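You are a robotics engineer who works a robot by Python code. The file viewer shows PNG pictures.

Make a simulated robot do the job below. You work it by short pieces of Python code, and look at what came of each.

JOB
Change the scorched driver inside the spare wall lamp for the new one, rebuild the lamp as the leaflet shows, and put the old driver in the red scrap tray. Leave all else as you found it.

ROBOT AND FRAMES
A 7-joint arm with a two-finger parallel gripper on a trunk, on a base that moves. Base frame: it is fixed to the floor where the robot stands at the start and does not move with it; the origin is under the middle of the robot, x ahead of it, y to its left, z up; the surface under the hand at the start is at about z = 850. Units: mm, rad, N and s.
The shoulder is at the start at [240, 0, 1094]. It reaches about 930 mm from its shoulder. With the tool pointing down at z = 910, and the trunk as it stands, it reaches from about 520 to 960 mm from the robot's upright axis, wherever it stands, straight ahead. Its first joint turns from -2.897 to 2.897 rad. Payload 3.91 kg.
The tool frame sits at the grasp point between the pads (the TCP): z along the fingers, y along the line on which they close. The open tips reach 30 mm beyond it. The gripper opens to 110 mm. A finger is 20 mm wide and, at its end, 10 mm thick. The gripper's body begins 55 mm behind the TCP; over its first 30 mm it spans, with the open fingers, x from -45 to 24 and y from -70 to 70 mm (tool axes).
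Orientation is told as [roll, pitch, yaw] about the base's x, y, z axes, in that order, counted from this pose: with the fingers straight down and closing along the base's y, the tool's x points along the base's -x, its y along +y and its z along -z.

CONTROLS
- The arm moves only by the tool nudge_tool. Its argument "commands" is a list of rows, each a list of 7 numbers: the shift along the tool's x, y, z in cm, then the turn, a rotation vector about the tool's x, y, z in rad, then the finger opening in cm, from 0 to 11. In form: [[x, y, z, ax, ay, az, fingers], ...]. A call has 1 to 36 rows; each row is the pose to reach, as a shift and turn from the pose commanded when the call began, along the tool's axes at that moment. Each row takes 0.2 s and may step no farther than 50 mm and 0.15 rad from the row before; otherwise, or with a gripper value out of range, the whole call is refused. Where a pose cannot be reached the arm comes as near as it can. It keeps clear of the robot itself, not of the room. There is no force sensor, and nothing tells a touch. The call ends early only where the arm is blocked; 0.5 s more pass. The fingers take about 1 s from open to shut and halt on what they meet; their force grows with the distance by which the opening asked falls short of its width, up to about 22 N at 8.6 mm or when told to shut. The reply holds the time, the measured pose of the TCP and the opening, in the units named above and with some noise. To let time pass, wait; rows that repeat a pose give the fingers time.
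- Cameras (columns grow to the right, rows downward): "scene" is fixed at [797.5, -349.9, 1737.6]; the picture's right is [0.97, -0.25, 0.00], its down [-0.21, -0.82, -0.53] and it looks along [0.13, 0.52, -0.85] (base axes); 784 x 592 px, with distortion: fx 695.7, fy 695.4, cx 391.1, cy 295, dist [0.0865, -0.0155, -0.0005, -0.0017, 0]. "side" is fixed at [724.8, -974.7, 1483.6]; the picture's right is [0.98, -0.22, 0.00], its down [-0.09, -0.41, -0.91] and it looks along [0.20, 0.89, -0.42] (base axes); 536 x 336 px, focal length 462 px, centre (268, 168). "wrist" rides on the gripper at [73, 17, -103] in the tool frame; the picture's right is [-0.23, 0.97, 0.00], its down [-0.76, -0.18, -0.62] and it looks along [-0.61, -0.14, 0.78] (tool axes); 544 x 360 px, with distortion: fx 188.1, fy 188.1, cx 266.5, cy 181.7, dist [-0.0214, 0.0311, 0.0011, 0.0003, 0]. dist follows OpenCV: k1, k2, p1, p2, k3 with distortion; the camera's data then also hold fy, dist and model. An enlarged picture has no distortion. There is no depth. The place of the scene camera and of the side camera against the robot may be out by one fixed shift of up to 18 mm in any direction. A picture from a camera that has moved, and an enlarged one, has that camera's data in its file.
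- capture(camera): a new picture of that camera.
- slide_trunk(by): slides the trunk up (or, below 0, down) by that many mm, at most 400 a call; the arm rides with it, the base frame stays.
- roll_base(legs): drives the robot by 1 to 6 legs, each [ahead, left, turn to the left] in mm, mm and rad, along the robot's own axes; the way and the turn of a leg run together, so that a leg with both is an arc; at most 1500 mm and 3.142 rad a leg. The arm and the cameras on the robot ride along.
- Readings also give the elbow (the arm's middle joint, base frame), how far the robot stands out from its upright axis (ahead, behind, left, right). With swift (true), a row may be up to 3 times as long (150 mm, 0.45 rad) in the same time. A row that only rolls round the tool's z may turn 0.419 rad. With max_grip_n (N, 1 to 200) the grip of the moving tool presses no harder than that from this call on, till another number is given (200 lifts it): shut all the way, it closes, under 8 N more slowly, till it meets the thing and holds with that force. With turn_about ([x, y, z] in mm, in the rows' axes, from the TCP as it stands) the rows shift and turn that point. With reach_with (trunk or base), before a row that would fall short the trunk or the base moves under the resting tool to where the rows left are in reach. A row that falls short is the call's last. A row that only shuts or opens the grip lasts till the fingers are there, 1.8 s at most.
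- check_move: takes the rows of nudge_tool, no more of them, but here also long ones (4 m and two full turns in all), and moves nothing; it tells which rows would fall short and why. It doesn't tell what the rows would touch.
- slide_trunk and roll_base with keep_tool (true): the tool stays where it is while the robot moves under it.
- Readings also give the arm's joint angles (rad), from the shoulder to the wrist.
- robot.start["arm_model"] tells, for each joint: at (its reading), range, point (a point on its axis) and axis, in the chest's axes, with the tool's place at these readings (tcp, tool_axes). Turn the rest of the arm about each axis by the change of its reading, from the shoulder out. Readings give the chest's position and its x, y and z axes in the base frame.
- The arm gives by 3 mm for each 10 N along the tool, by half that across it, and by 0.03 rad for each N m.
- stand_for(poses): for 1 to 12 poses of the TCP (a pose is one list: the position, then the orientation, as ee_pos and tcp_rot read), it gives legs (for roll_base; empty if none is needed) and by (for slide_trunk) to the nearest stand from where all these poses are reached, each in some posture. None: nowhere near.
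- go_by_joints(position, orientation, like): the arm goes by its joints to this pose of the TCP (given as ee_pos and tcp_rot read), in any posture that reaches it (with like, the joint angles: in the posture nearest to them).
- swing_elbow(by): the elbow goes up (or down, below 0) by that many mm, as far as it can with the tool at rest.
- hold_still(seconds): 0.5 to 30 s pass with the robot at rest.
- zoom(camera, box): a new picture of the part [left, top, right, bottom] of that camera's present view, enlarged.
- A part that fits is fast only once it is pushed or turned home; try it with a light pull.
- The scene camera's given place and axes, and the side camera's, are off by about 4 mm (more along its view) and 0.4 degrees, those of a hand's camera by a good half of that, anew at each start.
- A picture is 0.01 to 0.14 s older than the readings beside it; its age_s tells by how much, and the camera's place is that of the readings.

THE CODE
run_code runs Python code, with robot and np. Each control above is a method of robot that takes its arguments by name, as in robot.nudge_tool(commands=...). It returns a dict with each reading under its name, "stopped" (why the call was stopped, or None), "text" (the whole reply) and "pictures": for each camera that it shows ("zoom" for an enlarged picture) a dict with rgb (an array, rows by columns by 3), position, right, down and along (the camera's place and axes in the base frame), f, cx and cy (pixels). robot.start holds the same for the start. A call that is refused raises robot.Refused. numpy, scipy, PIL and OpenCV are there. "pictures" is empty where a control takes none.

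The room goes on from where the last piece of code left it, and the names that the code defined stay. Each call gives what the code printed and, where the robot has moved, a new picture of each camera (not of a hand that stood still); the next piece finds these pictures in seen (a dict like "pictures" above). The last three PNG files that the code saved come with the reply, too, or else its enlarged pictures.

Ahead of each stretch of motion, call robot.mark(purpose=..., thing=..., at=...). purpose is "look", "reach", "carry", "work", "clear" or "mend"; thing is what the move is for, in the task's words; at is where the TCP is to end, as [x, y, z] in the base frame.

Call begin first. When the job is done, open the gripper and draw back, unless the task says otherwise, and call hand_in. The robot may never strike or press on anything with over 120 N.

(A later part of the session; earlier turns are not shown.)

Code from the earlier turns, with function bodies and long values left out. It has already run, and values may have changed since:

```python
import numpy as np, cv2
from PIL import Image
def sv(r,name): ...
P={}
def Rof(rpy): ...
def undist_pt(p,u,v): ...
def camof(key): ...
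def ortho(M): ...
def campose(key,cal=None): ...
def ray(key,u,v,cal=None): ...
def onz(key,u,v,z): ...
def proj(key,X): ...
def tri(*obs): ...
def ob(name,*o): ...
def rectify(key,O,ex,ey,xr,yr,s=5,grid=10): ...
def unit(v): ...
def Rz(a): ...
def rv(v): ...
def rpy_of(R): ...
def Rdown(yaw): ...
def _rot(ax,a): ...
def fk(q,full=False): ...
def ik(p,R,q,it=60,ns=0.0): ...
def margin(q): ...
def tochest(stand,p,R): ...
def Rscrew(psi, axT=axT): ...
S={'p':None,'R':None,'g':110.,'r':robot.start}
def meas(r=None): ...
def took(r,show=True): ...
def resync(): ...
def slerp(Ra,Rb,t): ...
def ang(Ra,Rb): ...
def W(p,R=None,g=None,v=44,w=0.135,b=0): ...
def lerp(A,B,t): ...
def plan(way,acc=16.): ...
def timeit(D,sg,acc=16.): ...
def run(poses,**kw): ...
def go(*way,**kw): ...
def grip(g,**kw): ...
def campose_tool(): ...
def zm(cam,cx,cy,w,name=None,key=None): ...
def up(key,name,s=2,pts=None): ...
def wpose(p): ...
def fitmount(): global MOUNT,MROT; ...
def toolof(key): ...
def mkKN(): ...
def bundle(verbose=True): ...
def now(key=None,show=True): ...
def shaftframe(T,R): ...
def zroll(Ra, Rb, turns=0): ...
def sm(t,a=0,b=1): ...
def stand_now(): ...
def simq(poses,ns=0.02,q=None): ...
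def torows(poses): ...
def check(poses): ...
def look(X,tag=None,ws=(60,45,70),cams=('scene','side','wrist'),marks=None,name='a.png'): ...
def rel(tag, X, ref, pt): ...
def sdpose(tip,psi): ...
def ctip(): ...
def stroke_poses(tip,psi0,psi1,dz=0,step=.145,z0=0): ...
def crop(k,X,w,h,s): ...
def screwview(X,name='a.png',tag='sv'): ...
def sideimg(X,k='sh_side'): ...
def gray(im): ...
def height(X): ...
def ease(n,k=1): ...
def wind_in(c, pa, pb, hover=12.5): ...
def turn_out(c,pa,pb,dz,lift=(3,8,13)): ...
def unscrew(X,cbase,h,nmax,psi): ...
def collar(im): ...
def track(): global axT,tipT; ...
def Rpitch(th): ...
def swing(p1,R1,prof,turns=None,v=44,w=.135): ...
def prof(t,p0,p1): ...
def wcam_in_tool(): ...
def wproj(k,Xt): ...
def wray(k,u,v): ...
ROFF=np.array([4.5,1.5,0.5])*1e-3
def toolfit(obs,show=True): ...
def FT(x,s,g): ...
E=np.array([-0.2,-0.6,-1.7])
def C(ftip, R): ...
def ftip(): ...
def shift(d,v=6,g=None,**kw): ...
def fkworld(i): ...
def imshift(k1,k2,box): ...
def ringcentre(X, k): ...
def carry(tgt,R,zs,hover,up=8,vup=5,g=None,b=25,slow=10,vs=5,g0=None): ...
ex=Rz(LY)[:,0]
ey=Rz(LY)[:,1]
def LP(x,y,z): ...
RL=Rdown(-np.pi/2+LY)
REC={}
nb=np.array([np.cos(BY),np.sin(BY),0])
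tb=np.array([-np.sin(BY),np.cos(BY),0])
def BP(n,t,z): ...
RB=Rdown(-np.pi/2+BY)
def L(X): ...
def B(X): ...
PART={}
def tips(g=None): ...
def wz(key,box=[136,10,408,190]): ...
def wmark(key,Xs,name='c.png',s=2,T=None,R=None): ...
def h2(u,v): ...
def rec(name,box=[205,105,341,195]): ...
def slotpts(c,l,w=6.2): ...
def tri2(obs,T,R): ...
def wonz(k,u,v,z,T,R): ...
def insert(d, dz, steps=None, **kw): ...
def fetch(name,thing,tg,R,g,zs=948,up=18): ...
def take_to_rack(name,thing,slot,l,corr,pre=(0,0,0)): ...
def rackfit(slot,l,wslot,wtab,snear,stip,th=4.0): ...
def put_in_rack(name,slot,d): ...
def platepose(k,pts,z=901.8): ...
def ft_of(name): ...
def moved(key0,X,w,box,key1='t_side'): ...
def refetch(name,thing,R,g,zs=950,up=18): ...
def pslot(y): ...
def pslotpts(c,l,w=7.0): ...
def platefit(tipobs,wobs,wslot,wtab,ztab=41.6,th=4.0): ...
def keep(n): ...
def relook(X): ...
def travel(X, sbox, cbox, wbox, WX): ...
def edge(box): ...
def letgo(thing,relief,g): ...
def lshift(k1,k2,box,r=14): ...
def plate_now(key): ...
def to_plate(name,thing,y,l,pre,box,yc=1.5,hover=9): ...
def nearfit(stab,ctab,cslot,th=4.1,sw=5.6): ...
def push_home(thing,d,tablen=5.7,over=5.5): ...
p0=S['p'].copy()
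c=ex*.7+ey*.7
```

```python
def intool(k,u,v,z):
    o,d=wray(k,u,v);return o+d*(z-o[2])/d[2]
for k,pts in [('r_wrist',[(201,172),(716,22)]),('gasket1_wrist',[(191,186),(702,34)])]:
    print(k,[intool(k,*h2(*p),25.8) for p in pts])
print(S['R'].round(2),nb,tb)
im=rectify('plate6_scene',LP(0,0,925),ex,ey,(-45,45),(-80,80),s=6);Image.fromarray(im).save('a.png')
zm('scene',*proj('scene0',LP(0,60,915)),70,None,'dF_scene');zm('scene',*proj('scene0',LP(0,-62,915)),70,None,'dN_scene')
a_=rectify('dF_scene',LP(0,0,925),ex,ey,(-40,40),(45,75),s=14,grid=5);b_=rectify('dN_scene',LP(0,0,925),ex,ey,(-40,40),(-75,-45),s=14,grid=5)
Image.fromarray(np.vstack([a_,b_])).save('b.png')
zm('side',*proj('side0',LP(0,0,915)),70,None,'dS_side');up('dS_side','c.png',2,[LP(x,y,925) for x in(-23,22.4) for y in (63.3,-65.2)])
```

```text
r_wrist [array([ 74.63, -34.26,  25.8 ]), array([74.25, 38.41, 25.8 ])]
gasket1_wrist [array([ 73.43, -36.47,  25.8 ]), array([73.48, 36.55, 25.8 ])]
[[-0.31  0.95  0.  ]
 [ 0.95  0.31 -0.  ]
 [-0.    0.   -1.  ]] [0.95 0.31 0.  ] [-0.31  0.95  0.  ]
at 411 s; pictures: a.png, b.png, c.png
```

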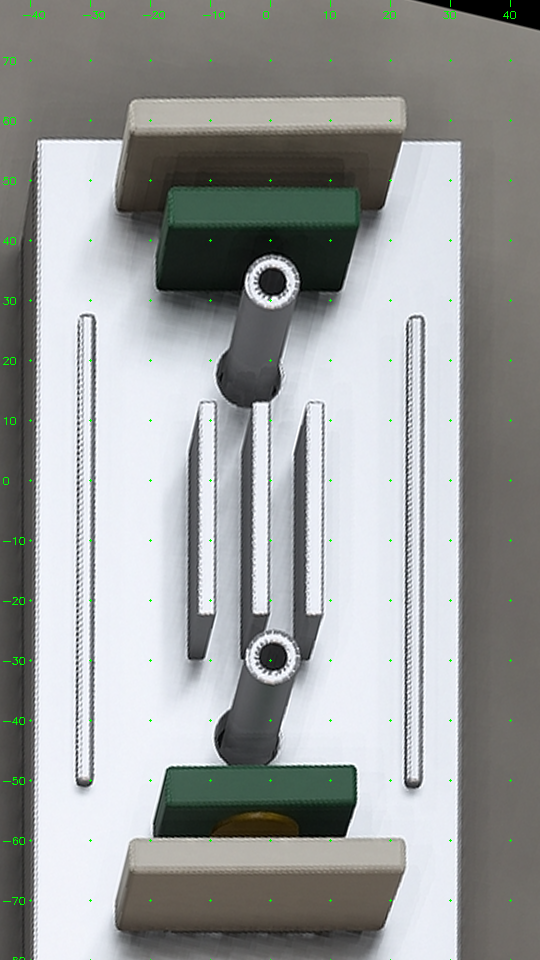

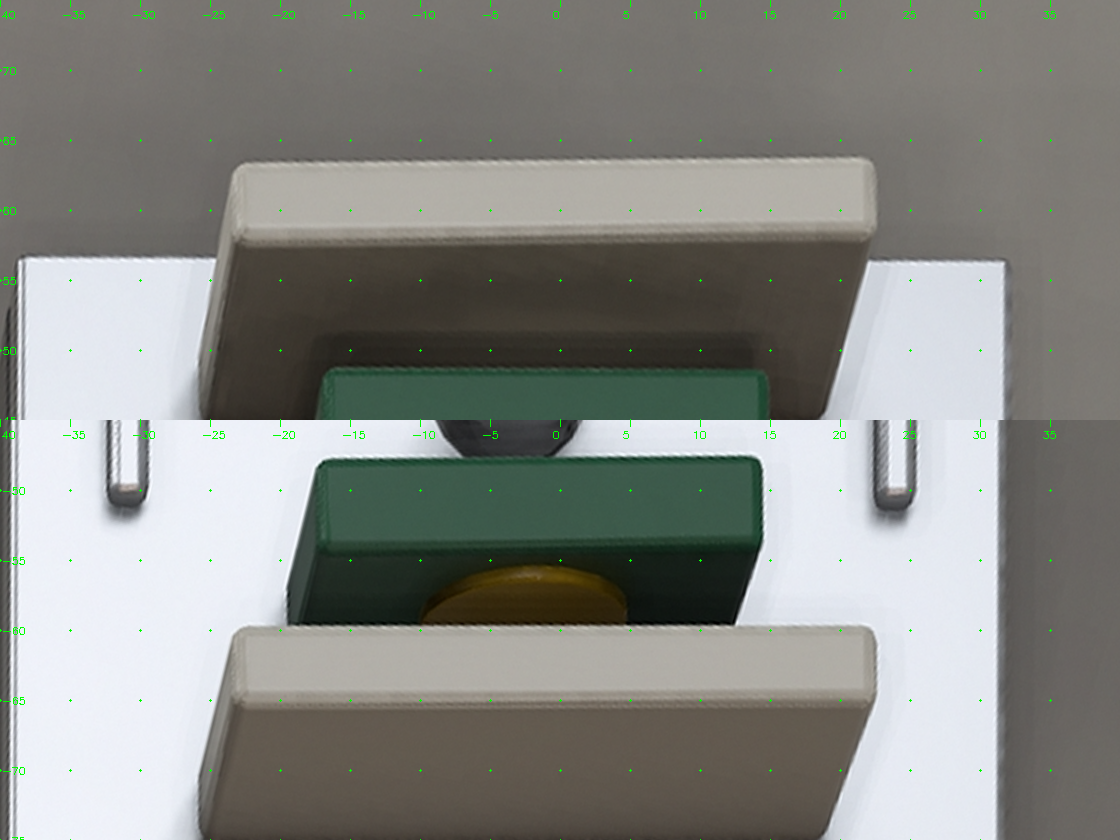

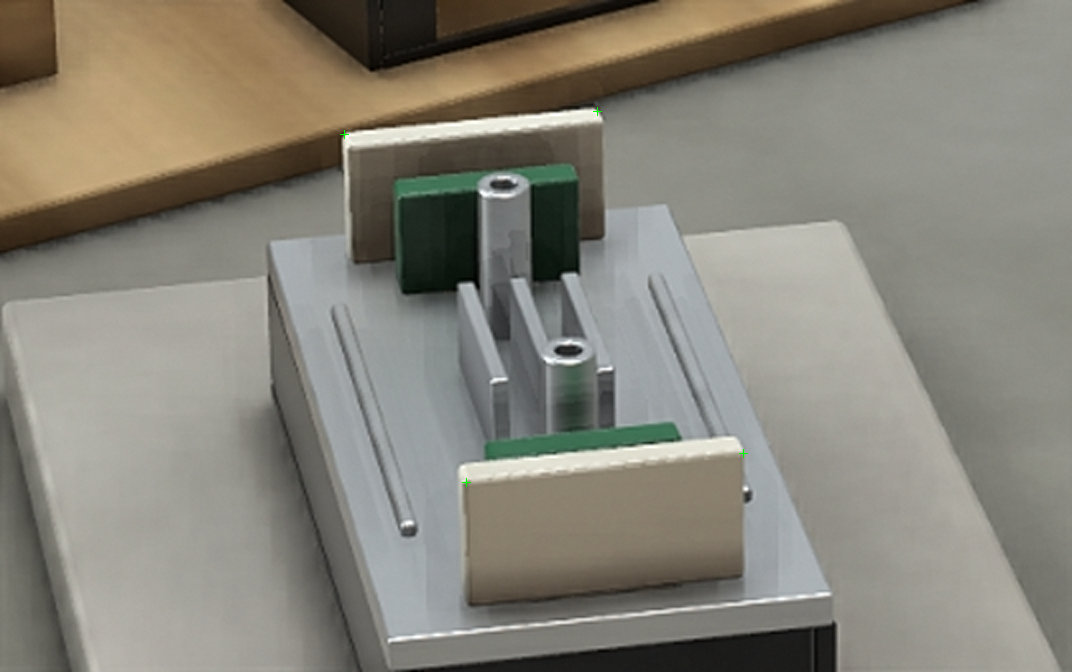

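```python
robot.mark(purpose='reach',thing='gasket',at=(S['p']+nb*1.6+tb*.8).tolist())
run([(S['p']+nb*1.6+tb*.8-[0,0,.3],S['R'],0.)],max_grip_n=12)
rec('gasket2',[136,10,408,190]);up('gasket2_wrist','c.png',2)
print('vs first',lshift('gasket1_wrist','gasket2_wrist',(85,80,135,115)),lshift('gasket1_wrist','gasket2_wrist',(320,15,362,58)),S['r']['grip_width'])
zm('side',*proj('side0',ftip()),70,None,'gk3_side');up('gk3_side','b.png',2,tips())
```

```text
t 411.8 p [765.4 611.9 896.6] rot [-0.001, -0.006, -1.25] g 72.7 q [-1.48  1.43  1.53  1.9  -1.45 -1.66  1.15] err [-2.12 -1.1  -1.  ] [-1.51  0.57  1.9 ] chestz 1125.8 
vs first (array([ 0.18, -2.98], dtype=float32), 1.0) (array([ 0.97, -2.11], dtype=float32), 0.99) 72.7
at 412 s; pictures: scene, wrist, side, c.png, b.png
```

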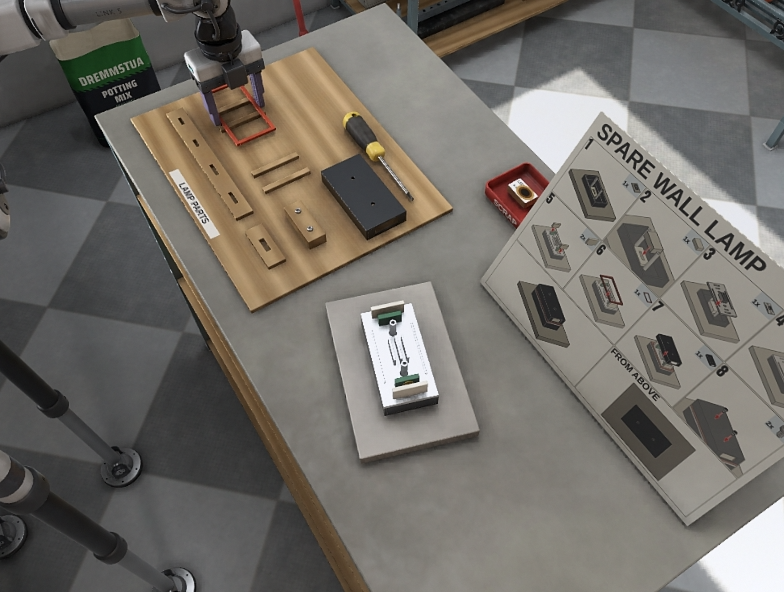

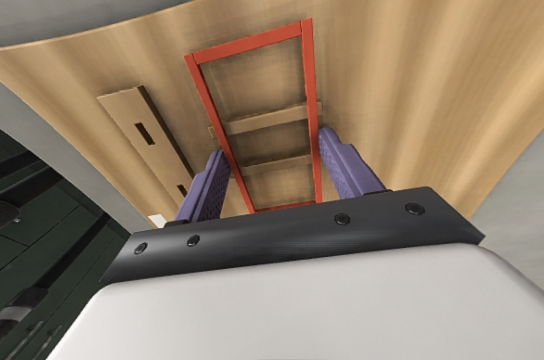

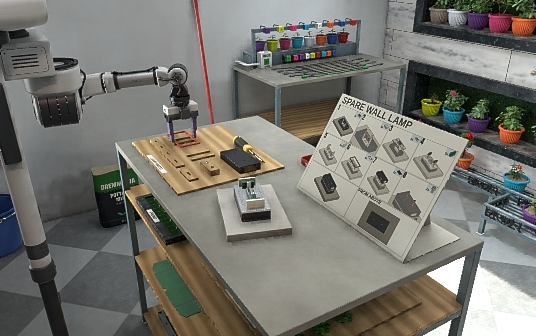

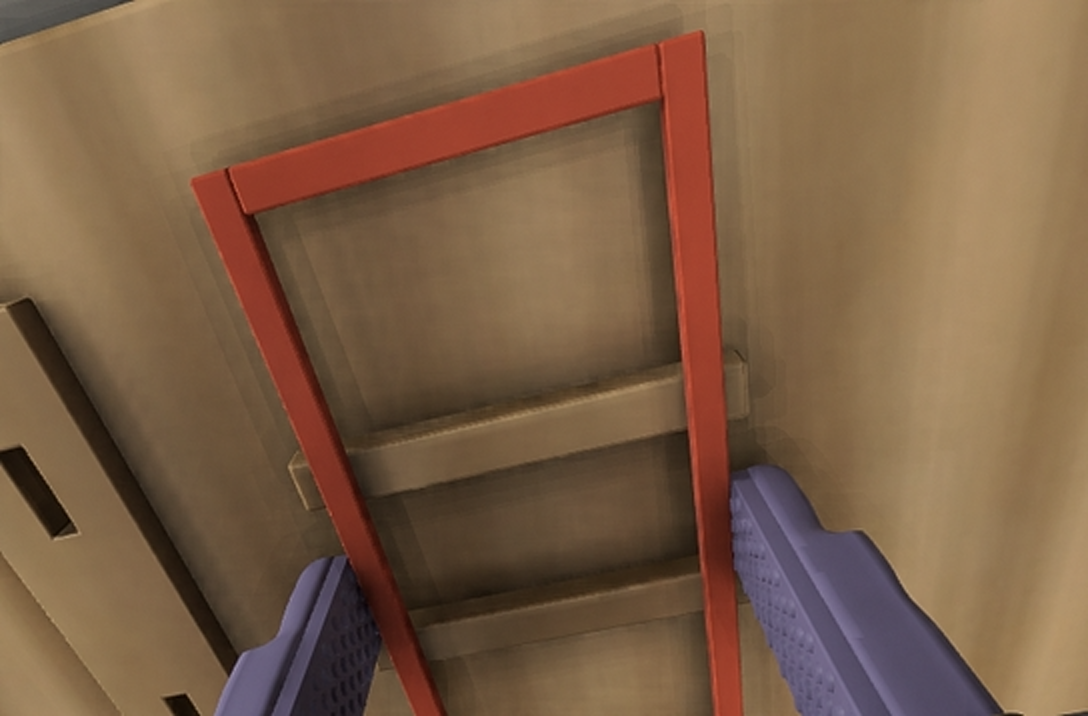

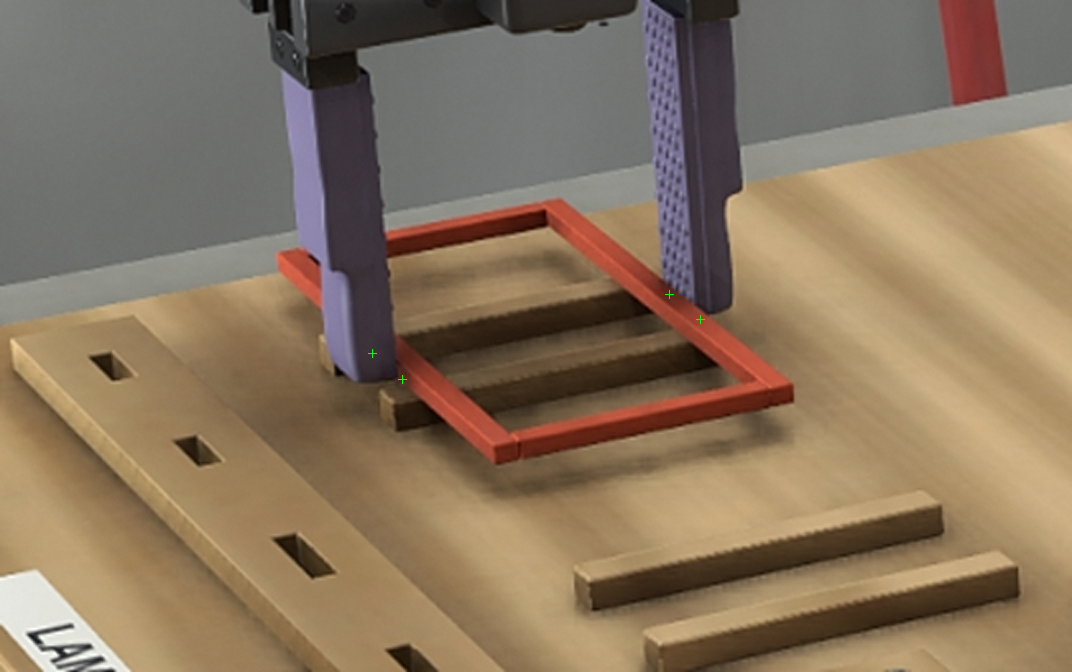

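```python
tg=LP(-0.2,-0.6,902.7)
robot.mark(purpose='carry',thing='gasket onto the plate',at=C(tg,RL)[0].tolist())
run(carry(tg,RL,958,28,up=8,vup=4,slow=10,vs=6,b=18))
def gklook(tag):
    wz(tag+'_wrist',[136,10,408,190]);up(tag+'_wrist','c.png',2)
    zm('scene',*proj('scene0',LP(0,-60,920)),80,'a.png',tag+'_scene')
    zm('side',*proj('side0',LP(0,-10,922)),62,None,tag+'_side');up(tag+'_side','b.png',2)
gklook('gk4');now()
print('in hand',lshift('gasket2_wrist','gk4_wrist',(85,80,135,115)),lshift('gasket2_wrist','gk4_wrist',(320,15,362,58)))
```

```text
t 416.8 p [912.1  71.9 960.2] rot [0.0, -0.004, -1.582] g 72.3 q [-0.22  1.66  1.53  1.81 -1.67 -1.58  0.3 ] err [-0.39 -0.96 -2.2 ] [0.5  1.55 2.29] chestz 1123.0 
now [913.73  71.78 960.18] err [ 1.24 -1.07 -2.22] [1.67 0.3  2.51]
in hand (array([-2.06, -0.79], dtype=float32), 0.87) (array([ 0.28, -6.49], dtype=float32), 0.69)
at 417 s; pictures: scene, wrist, side, c.png, a.png, b.png
```

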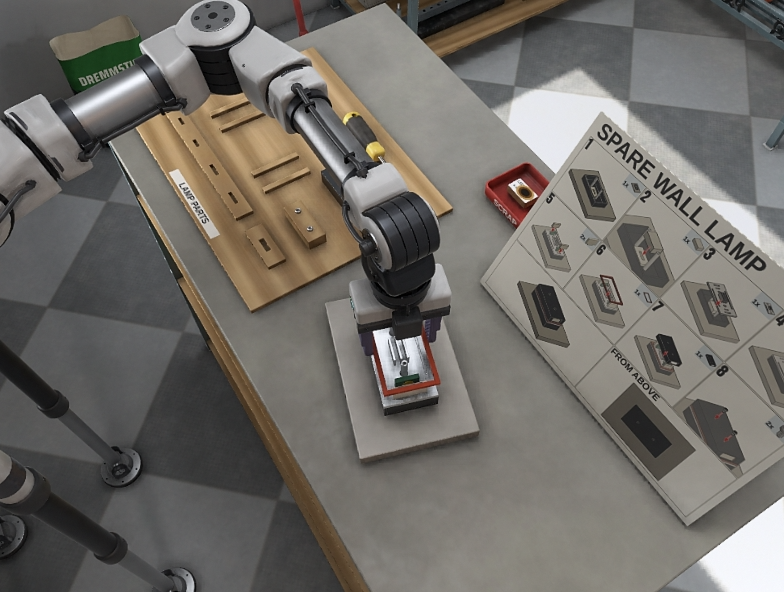

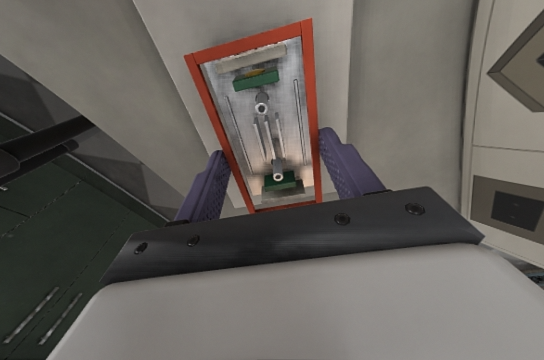

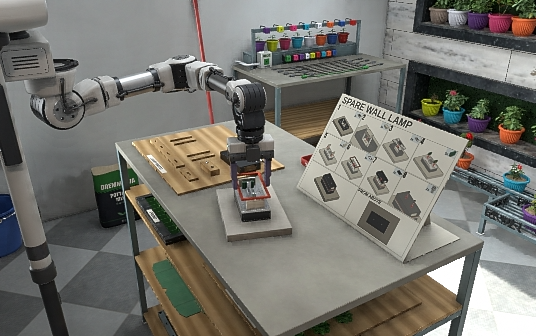

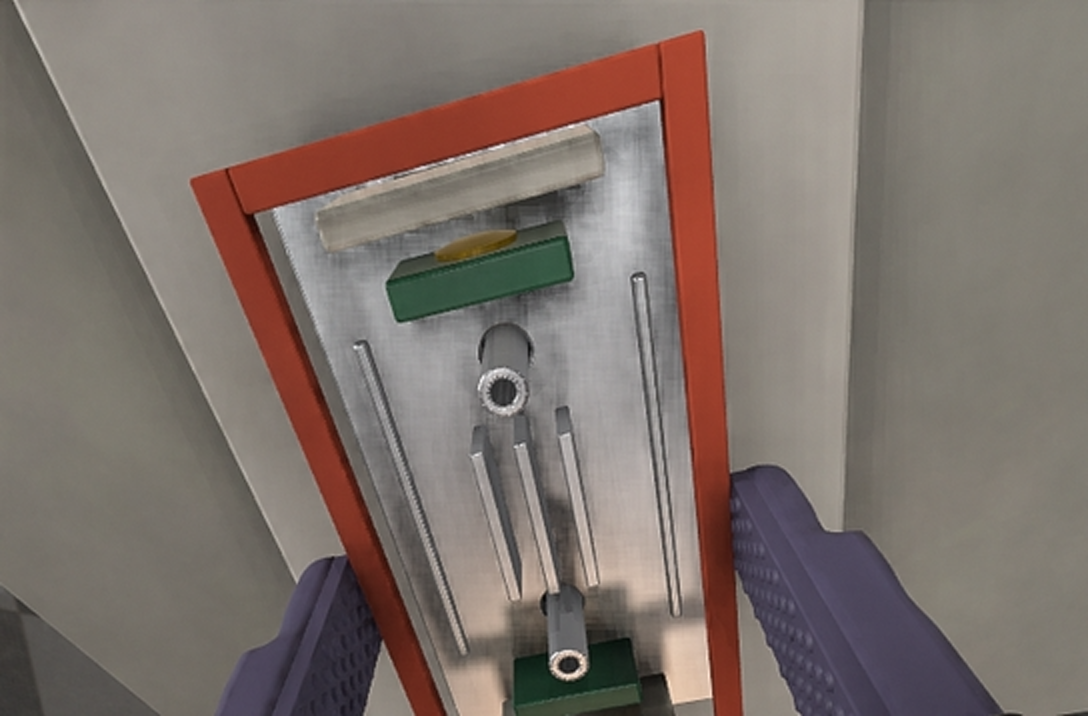

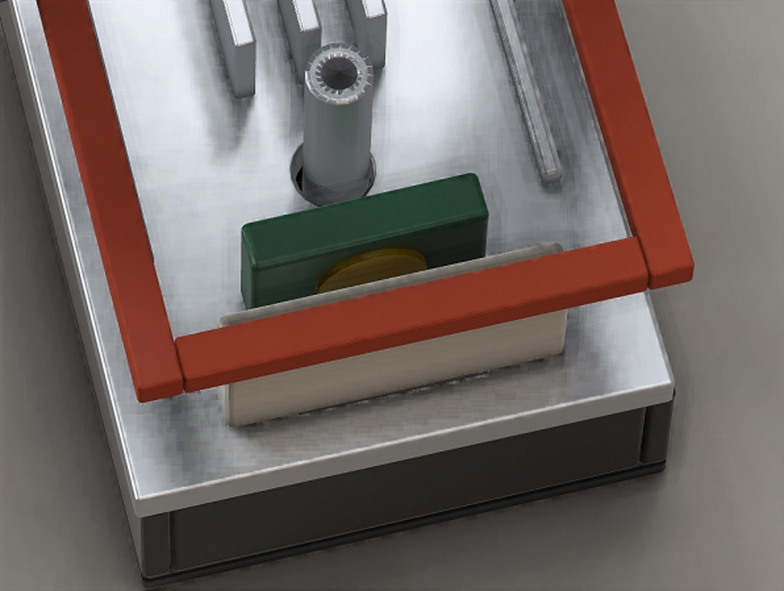

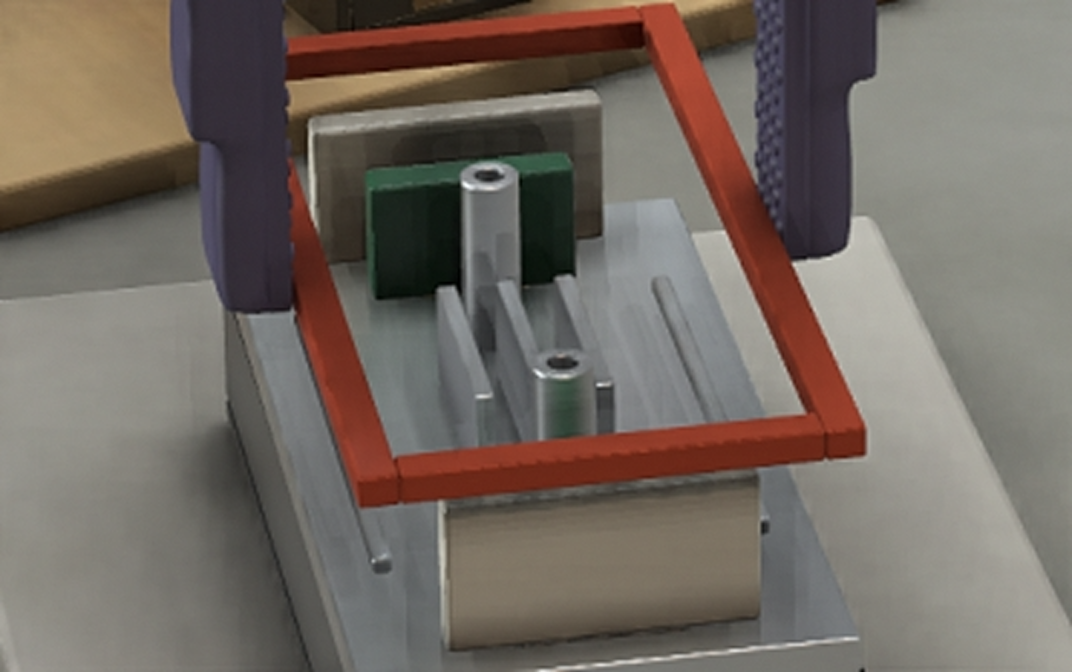

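```python
for nm,a_,b_ in [('NL top',(358,481),(136,389)),('NL bot',(359,507),(139,403)),('NR top',(866,427),(694,264)),('NR bot',(865,454),(693,280)),('in NL top',(392,459),(175,338)),('in NR top',(808,416),(636,236))]:
    x,e=tri(('gk4_side',*h2(*a_)),('gk4_scene',*b_));print(nm,L(x),e)
obs=[('gk4_wrist',*h2(503,391),PART['postF']),('gk4_wrist',*h2(568,664),PART['postN'])]
T=S['p']+E;R_=rv(ROFF)@S['R']
for o in obs: print('post via wrist',L(wonz(o[0],o[1],o[2],929,T,R_)),L(o[3]))
zt=ftip()[2]+4.2;print('top z',zt)
for p in [(191,180),(704,30),(256,211),(660,97)]: print('gasket far',L(wonz('gk4_wrist',*h2(*p),zt,T,R_)))
for p in [(318,222),(603,143),(325,251),(605,177)]: print('diff far top',L(wonz('gk4_wrist',*h2(*p),925,T,R_)))
for p in [(360,343),(638,276),(463,651),(677,612)]: print('ribs',L(wonz('gk4_wrist',*h2(*p),904,T,R_)))
print('far right top',L(onz('gk4_side',*h2(673,3),zt)))
a_=rectify('gk4_scene',LP(0,0,zt),ex,ey,(-45,45),(-80,-30),s=12,grid=5);Image.fromarray(a_).save('a.png')
```

```text
NL top [-36.69 -71.42 934.74] [0.11, 0.11]
NL bot [-36.52 -71.59 930.65] [0.04, 0.04]
NR top [ 36.65 -71.45 935.18] [0.05, 0.05]
NR bot [ 36.58 -71.75 930.98] [0.07, 0.07]
in NL top [-30.55 -65.58 934.47] [0.22, 0.22]
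in NR top [ 30.   -65.65 934.7 ] [0.52, 0.52]
post via wrist [ -0.4   33.01 929.  ] [ -0.05  30.74 928.99]
post via wrist [ -0.66 -28.48 929.  ] [ -0.03 -31.54 929.03]
top z 934.9000000000001
gasket far [-36.27  73.48 934.9 ]
gasket far [ 36.68  73.22 934.9 ]
gasket far [-28.87  67.89 934.9 ]
gasket far [ 30.31  67.65 934.9 ]
diff far top [-23.07  63.91 925.  ]
diff far top [ 22.72  63.74 925.  ]
diff far top [-23.55  59.87 925.  ]
diff far top [ 22.33  59.47 925.  ]
ribs [-28.32  41.23 904.  ]
ribs [ 27.5   40.53 904.  ]
ribs [-29.13 -36.7  904.  ]
ribs [ 27.02 -37.32 904.  ]
far right top [ 36.92  72.47 934.9 ]
at 417 s; pictures: a.png
```

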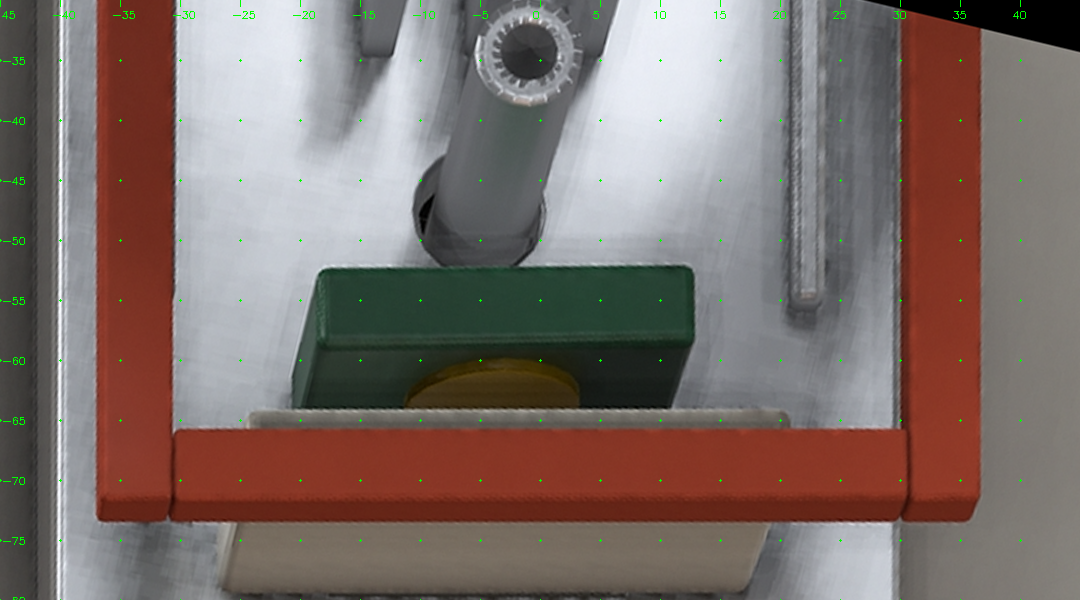

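```python
insert(-ey*1.0-ex*0.35,4.2)
gklook('gk5');now()
zt=ftip()[2]+4.2
a_=rectify('gk5_scene',LP(0,0,zt),ex,ey,(-45,45),(-80,-30),s=12,grid=5);Image.fromarray(a_).save('a.png');print(zt)
s1=lshift('gk4_side','gk5_side',(170,225,215,258),20)[0];s2=lshift('gk4_scene','gk5_scene',(125,330,200,410),40)[0]
s3=lshift('gk4_side','gk5_side',(395,200,440,232),20)[0];s4=lshift('gk4_scene','gk5_scene',(625,225,705,295),40)[0]
print(s1,s2,s3,s4)
print(L(tri(('gk5_side',*(np.array(h2(358,481))+s1)),('gk5_scene',*(np.array([136,389])+s2)))[0]),L(tri(('gk5_side',*(np.array(h2(866,427))+s3)),('gk5_scene',*(np.array([694,264])+s4)))[0]))
```

```text
t 417.6 p [911.1  71.1 955.8] rot [0.0, -0.004, -1.582] g 72.3 q [-0.22  1.66  1.54  1.81 -1.66 -1.58  0.3 ] err [-1.03 -0.76 -2.4 ] [0.5  1.55 2.29] chestz 1123.0 
now [911.88  71.54 957.8 ] err [-0.25 -0.32 -0.4 ] [-1.61  2.    1.81]
930.7
[ 1.49 13.67] [-1.36 18.94] [-0.86 13.48] [-2.11 18.42]
[-36.78 -72.22 930.77] [ 36.34 -72.16 931.23]
at 418 s; pictures: scene, wrist, side, c.png, b.png, a.png
```

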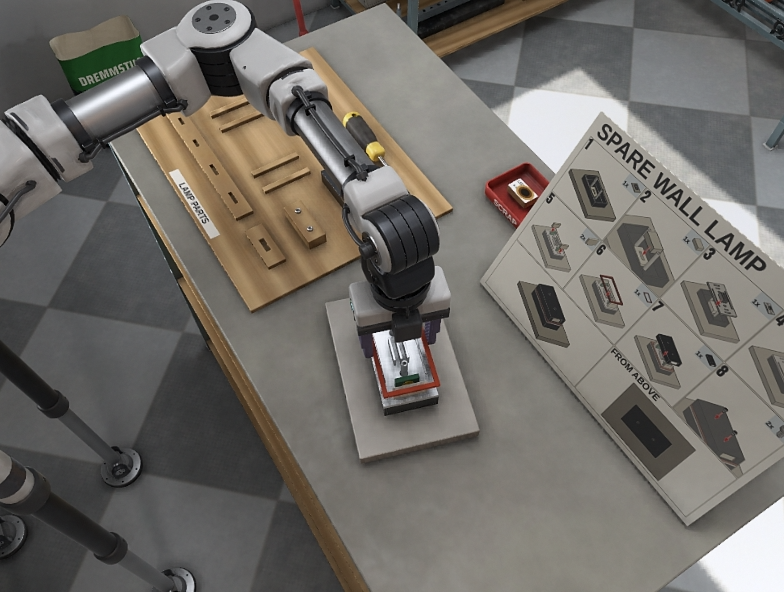

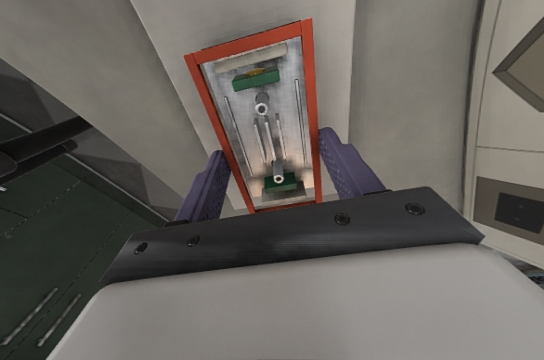

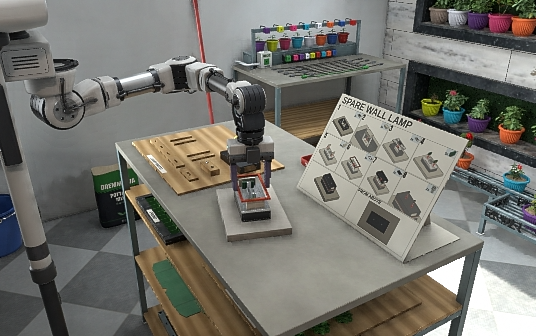

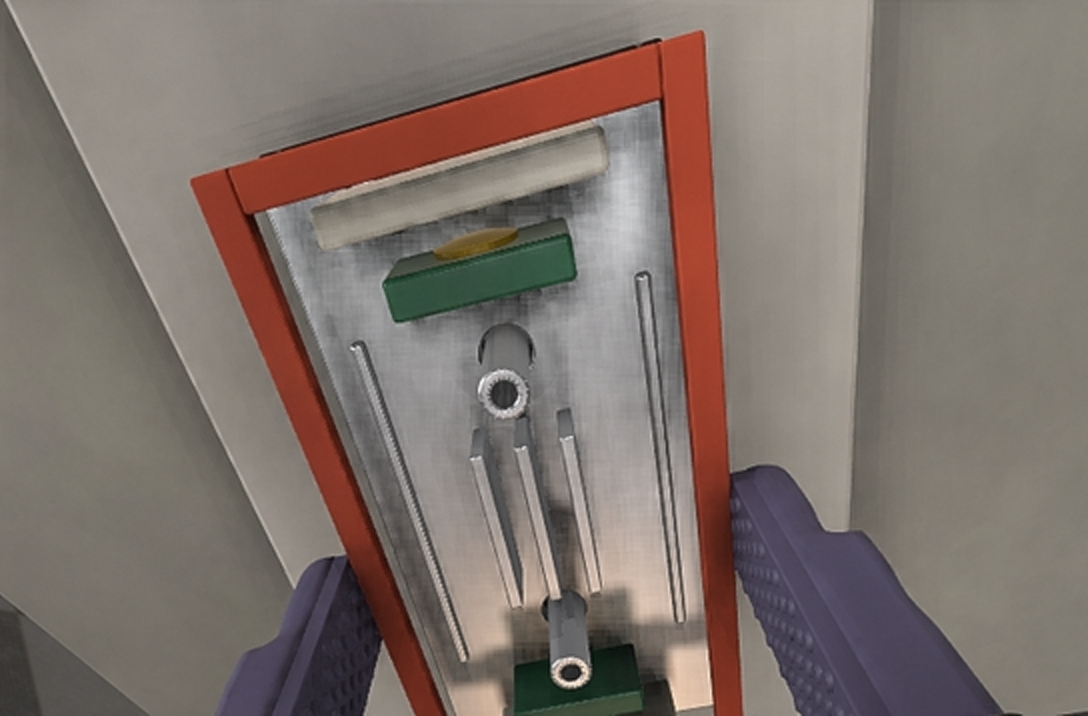

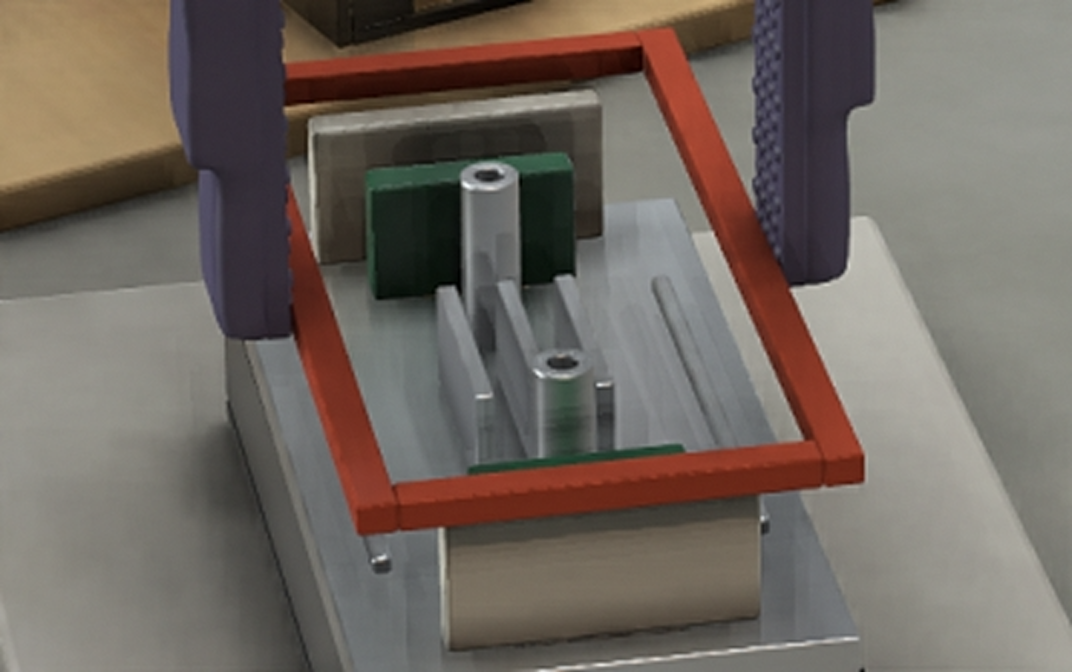

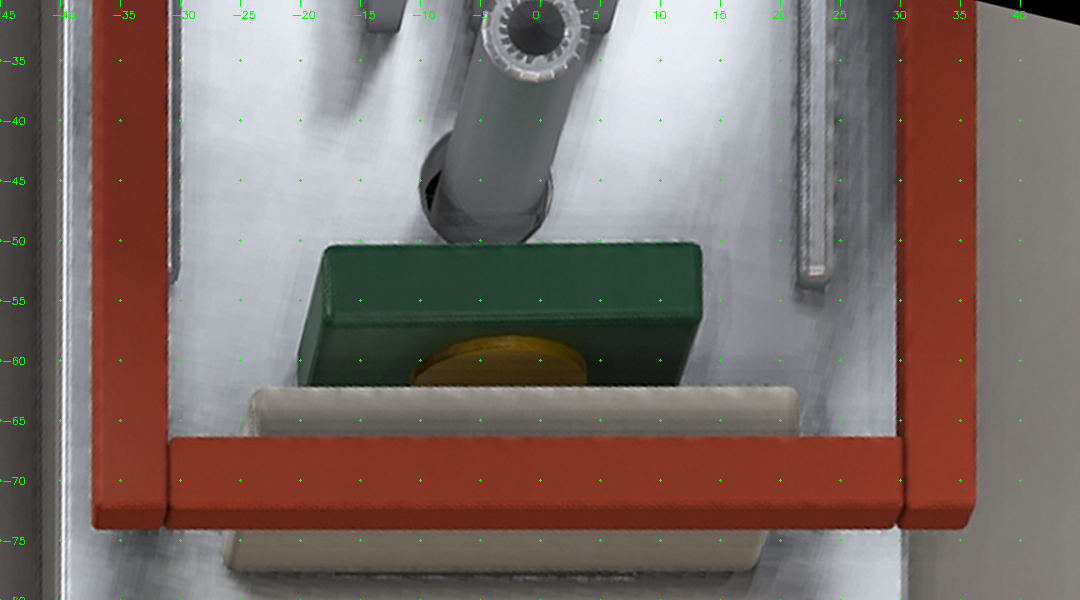

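```python
p0=S['p'].copy();c=-ey*.3-ex*.1
run([(p0+c*min(1,(i+1)/2)-[0,0,z],S['R'],0.) for i,z in enumerate([0.8,2.4,5,9,13.5,17.5,20.5,22.4,23.5,24.0])])
wz('gk6_wrist',[136,10,408,190]);up('gk6_wrist','c.png',2)
zm('scene',*proj('scene0',LP(0,-60,905)),80,'a.png','gk6_scene')
zm('side',*proj('side0',LP(0,-10,908)),62,None,'gk6_side');up('gk6_side','b.png',2);now()
```

```text
t 419.7 p [911.3  70.7 933.5] rot [0.0, -0.004, -1.582] g 72.3 q [-0.22  1.62  1.58  1.82 -1.61 -1.54  0.29] err [-0.72 -0.86 -0.7 ] [0.5  1.55 2.29] chestz 1128.8 
now [911.72  70.79 932.05] err [-0.3  -0.78 -2.15] [0.77 1.37 1.69]
at 420 s; pictures: scene, wrist, side, c.png, a.png, b.png
```

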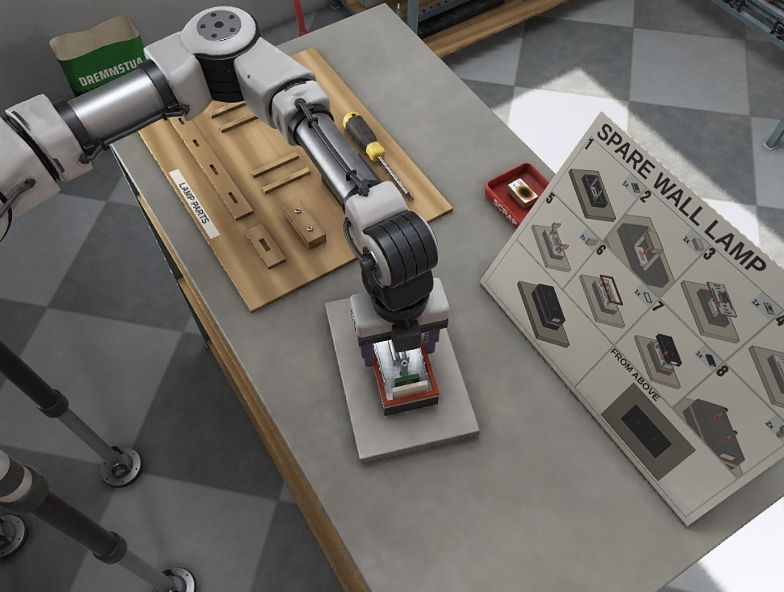

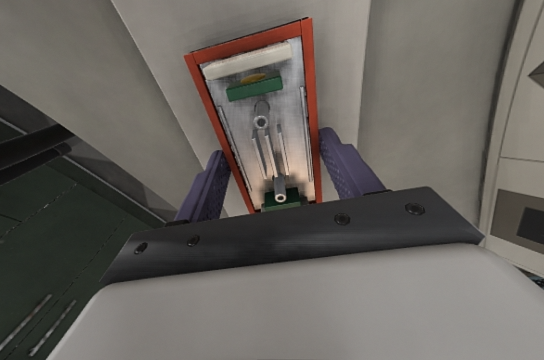

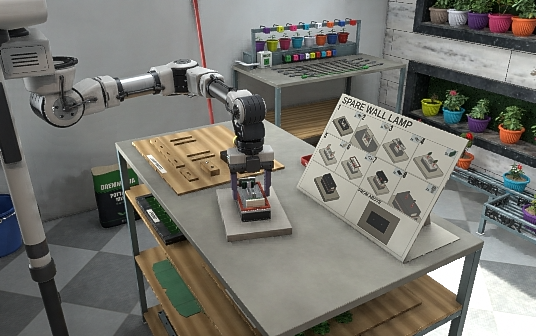

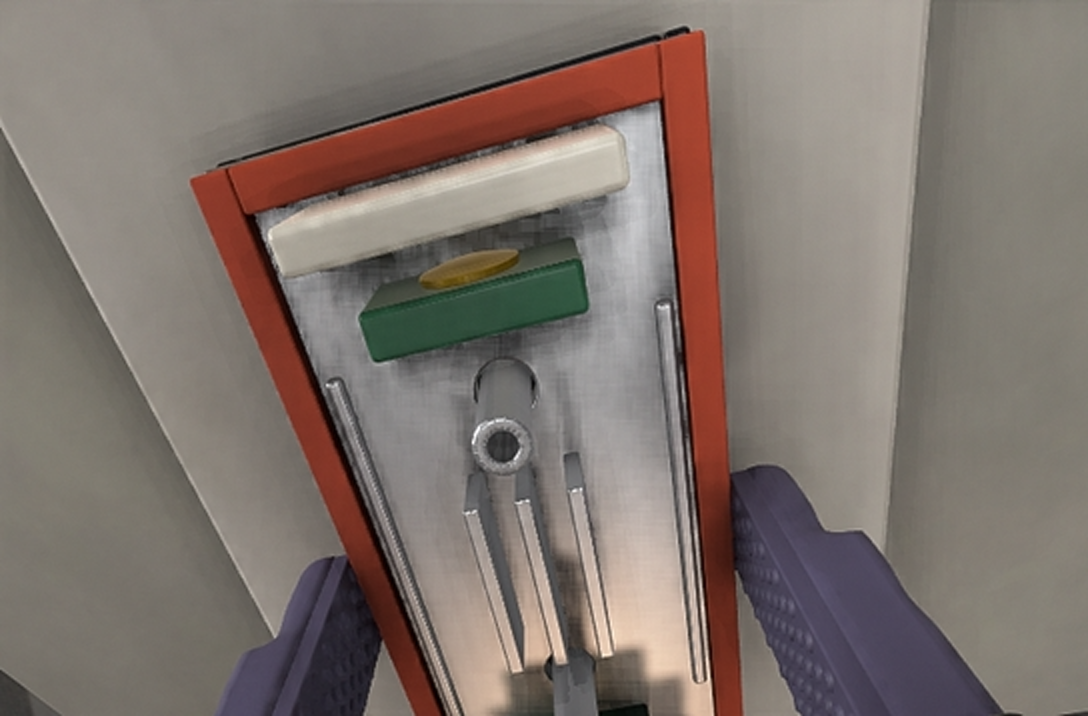

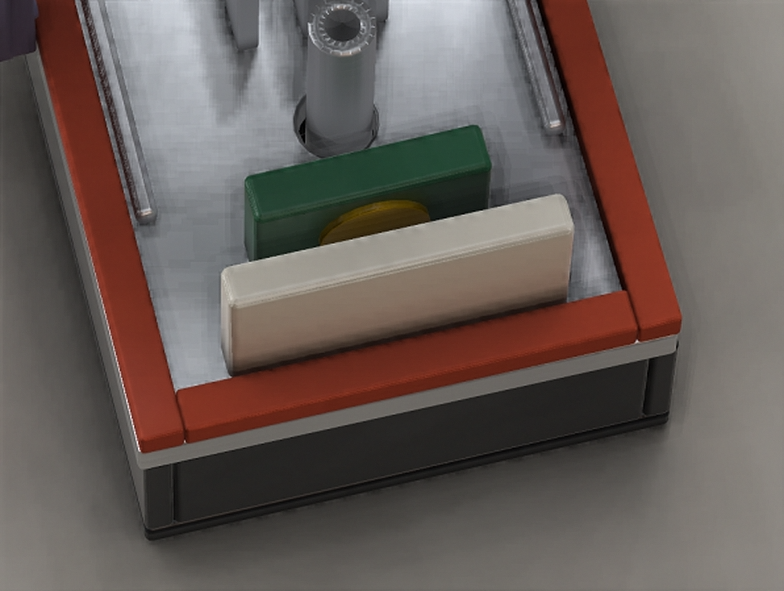

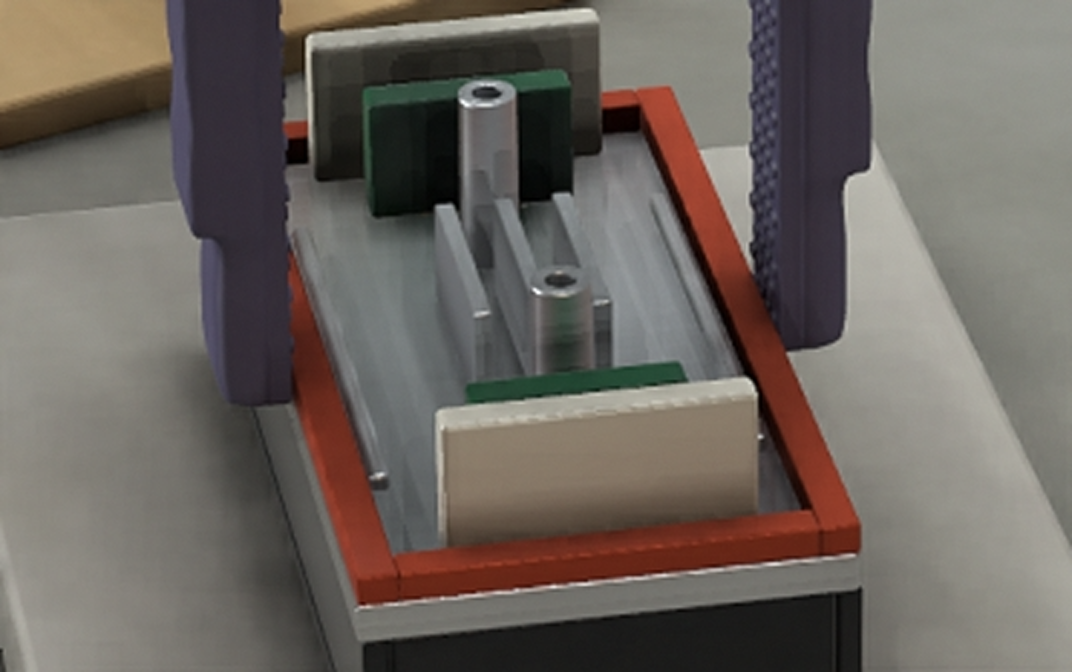

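```python
robot.mark(purpose='clear',thing='gasket',at=(S['p']+[0,0,45]).tolist())
run([(S['p']-[0,0,.3],S['R'],88.)])
print(ft_of('cover1'),ft_of('cover0'),REC['cover1'][2],REC['cover0'][2])
refetch('cover','cover',RB,88.,zs=950,up=24)
wz('r_wrist',[136,10,408,190]);up('r_wrist','c.png',2)
zm('scene',*proj('scene0',LP(0,0,905)),160,'a.png','gasket7_scene')
up('cover1_wrist','b.png',2);now()
```

```text
t 420.5 p [910.9  71.1 931.1] rot [0.0, -0.004, -1.582] g 88.3 q [-0.22  1.61  1.58  1.82 -1.61 -1.54  0.29] err [-1.12 -0.46 -2.8 ] [0.5  1.55 2.29] chestz 1128.8 
[932.18 375.7  865.7 ] [912.5   72.85 914.  ] 72.6 72.6
t 424.0 p [931.2 376.5 895.9] rot [-0.001, 0.002, -1.253] g 88.3 q [-0.84  1.54  1.62  1.82 -1.53 -1.54  0.58] err [-1.18  0.2  -1.7 ] [ 6.09  3.07 -1.1 ] chestz 1126.6 
now [932.01 375.72 895.54] err [-0.37 -0.58 -2.06] [ 6.44  2.94 -0.61]
at 424 s; pictures: scene, wrist, side, c.png, a.png, b.png
```

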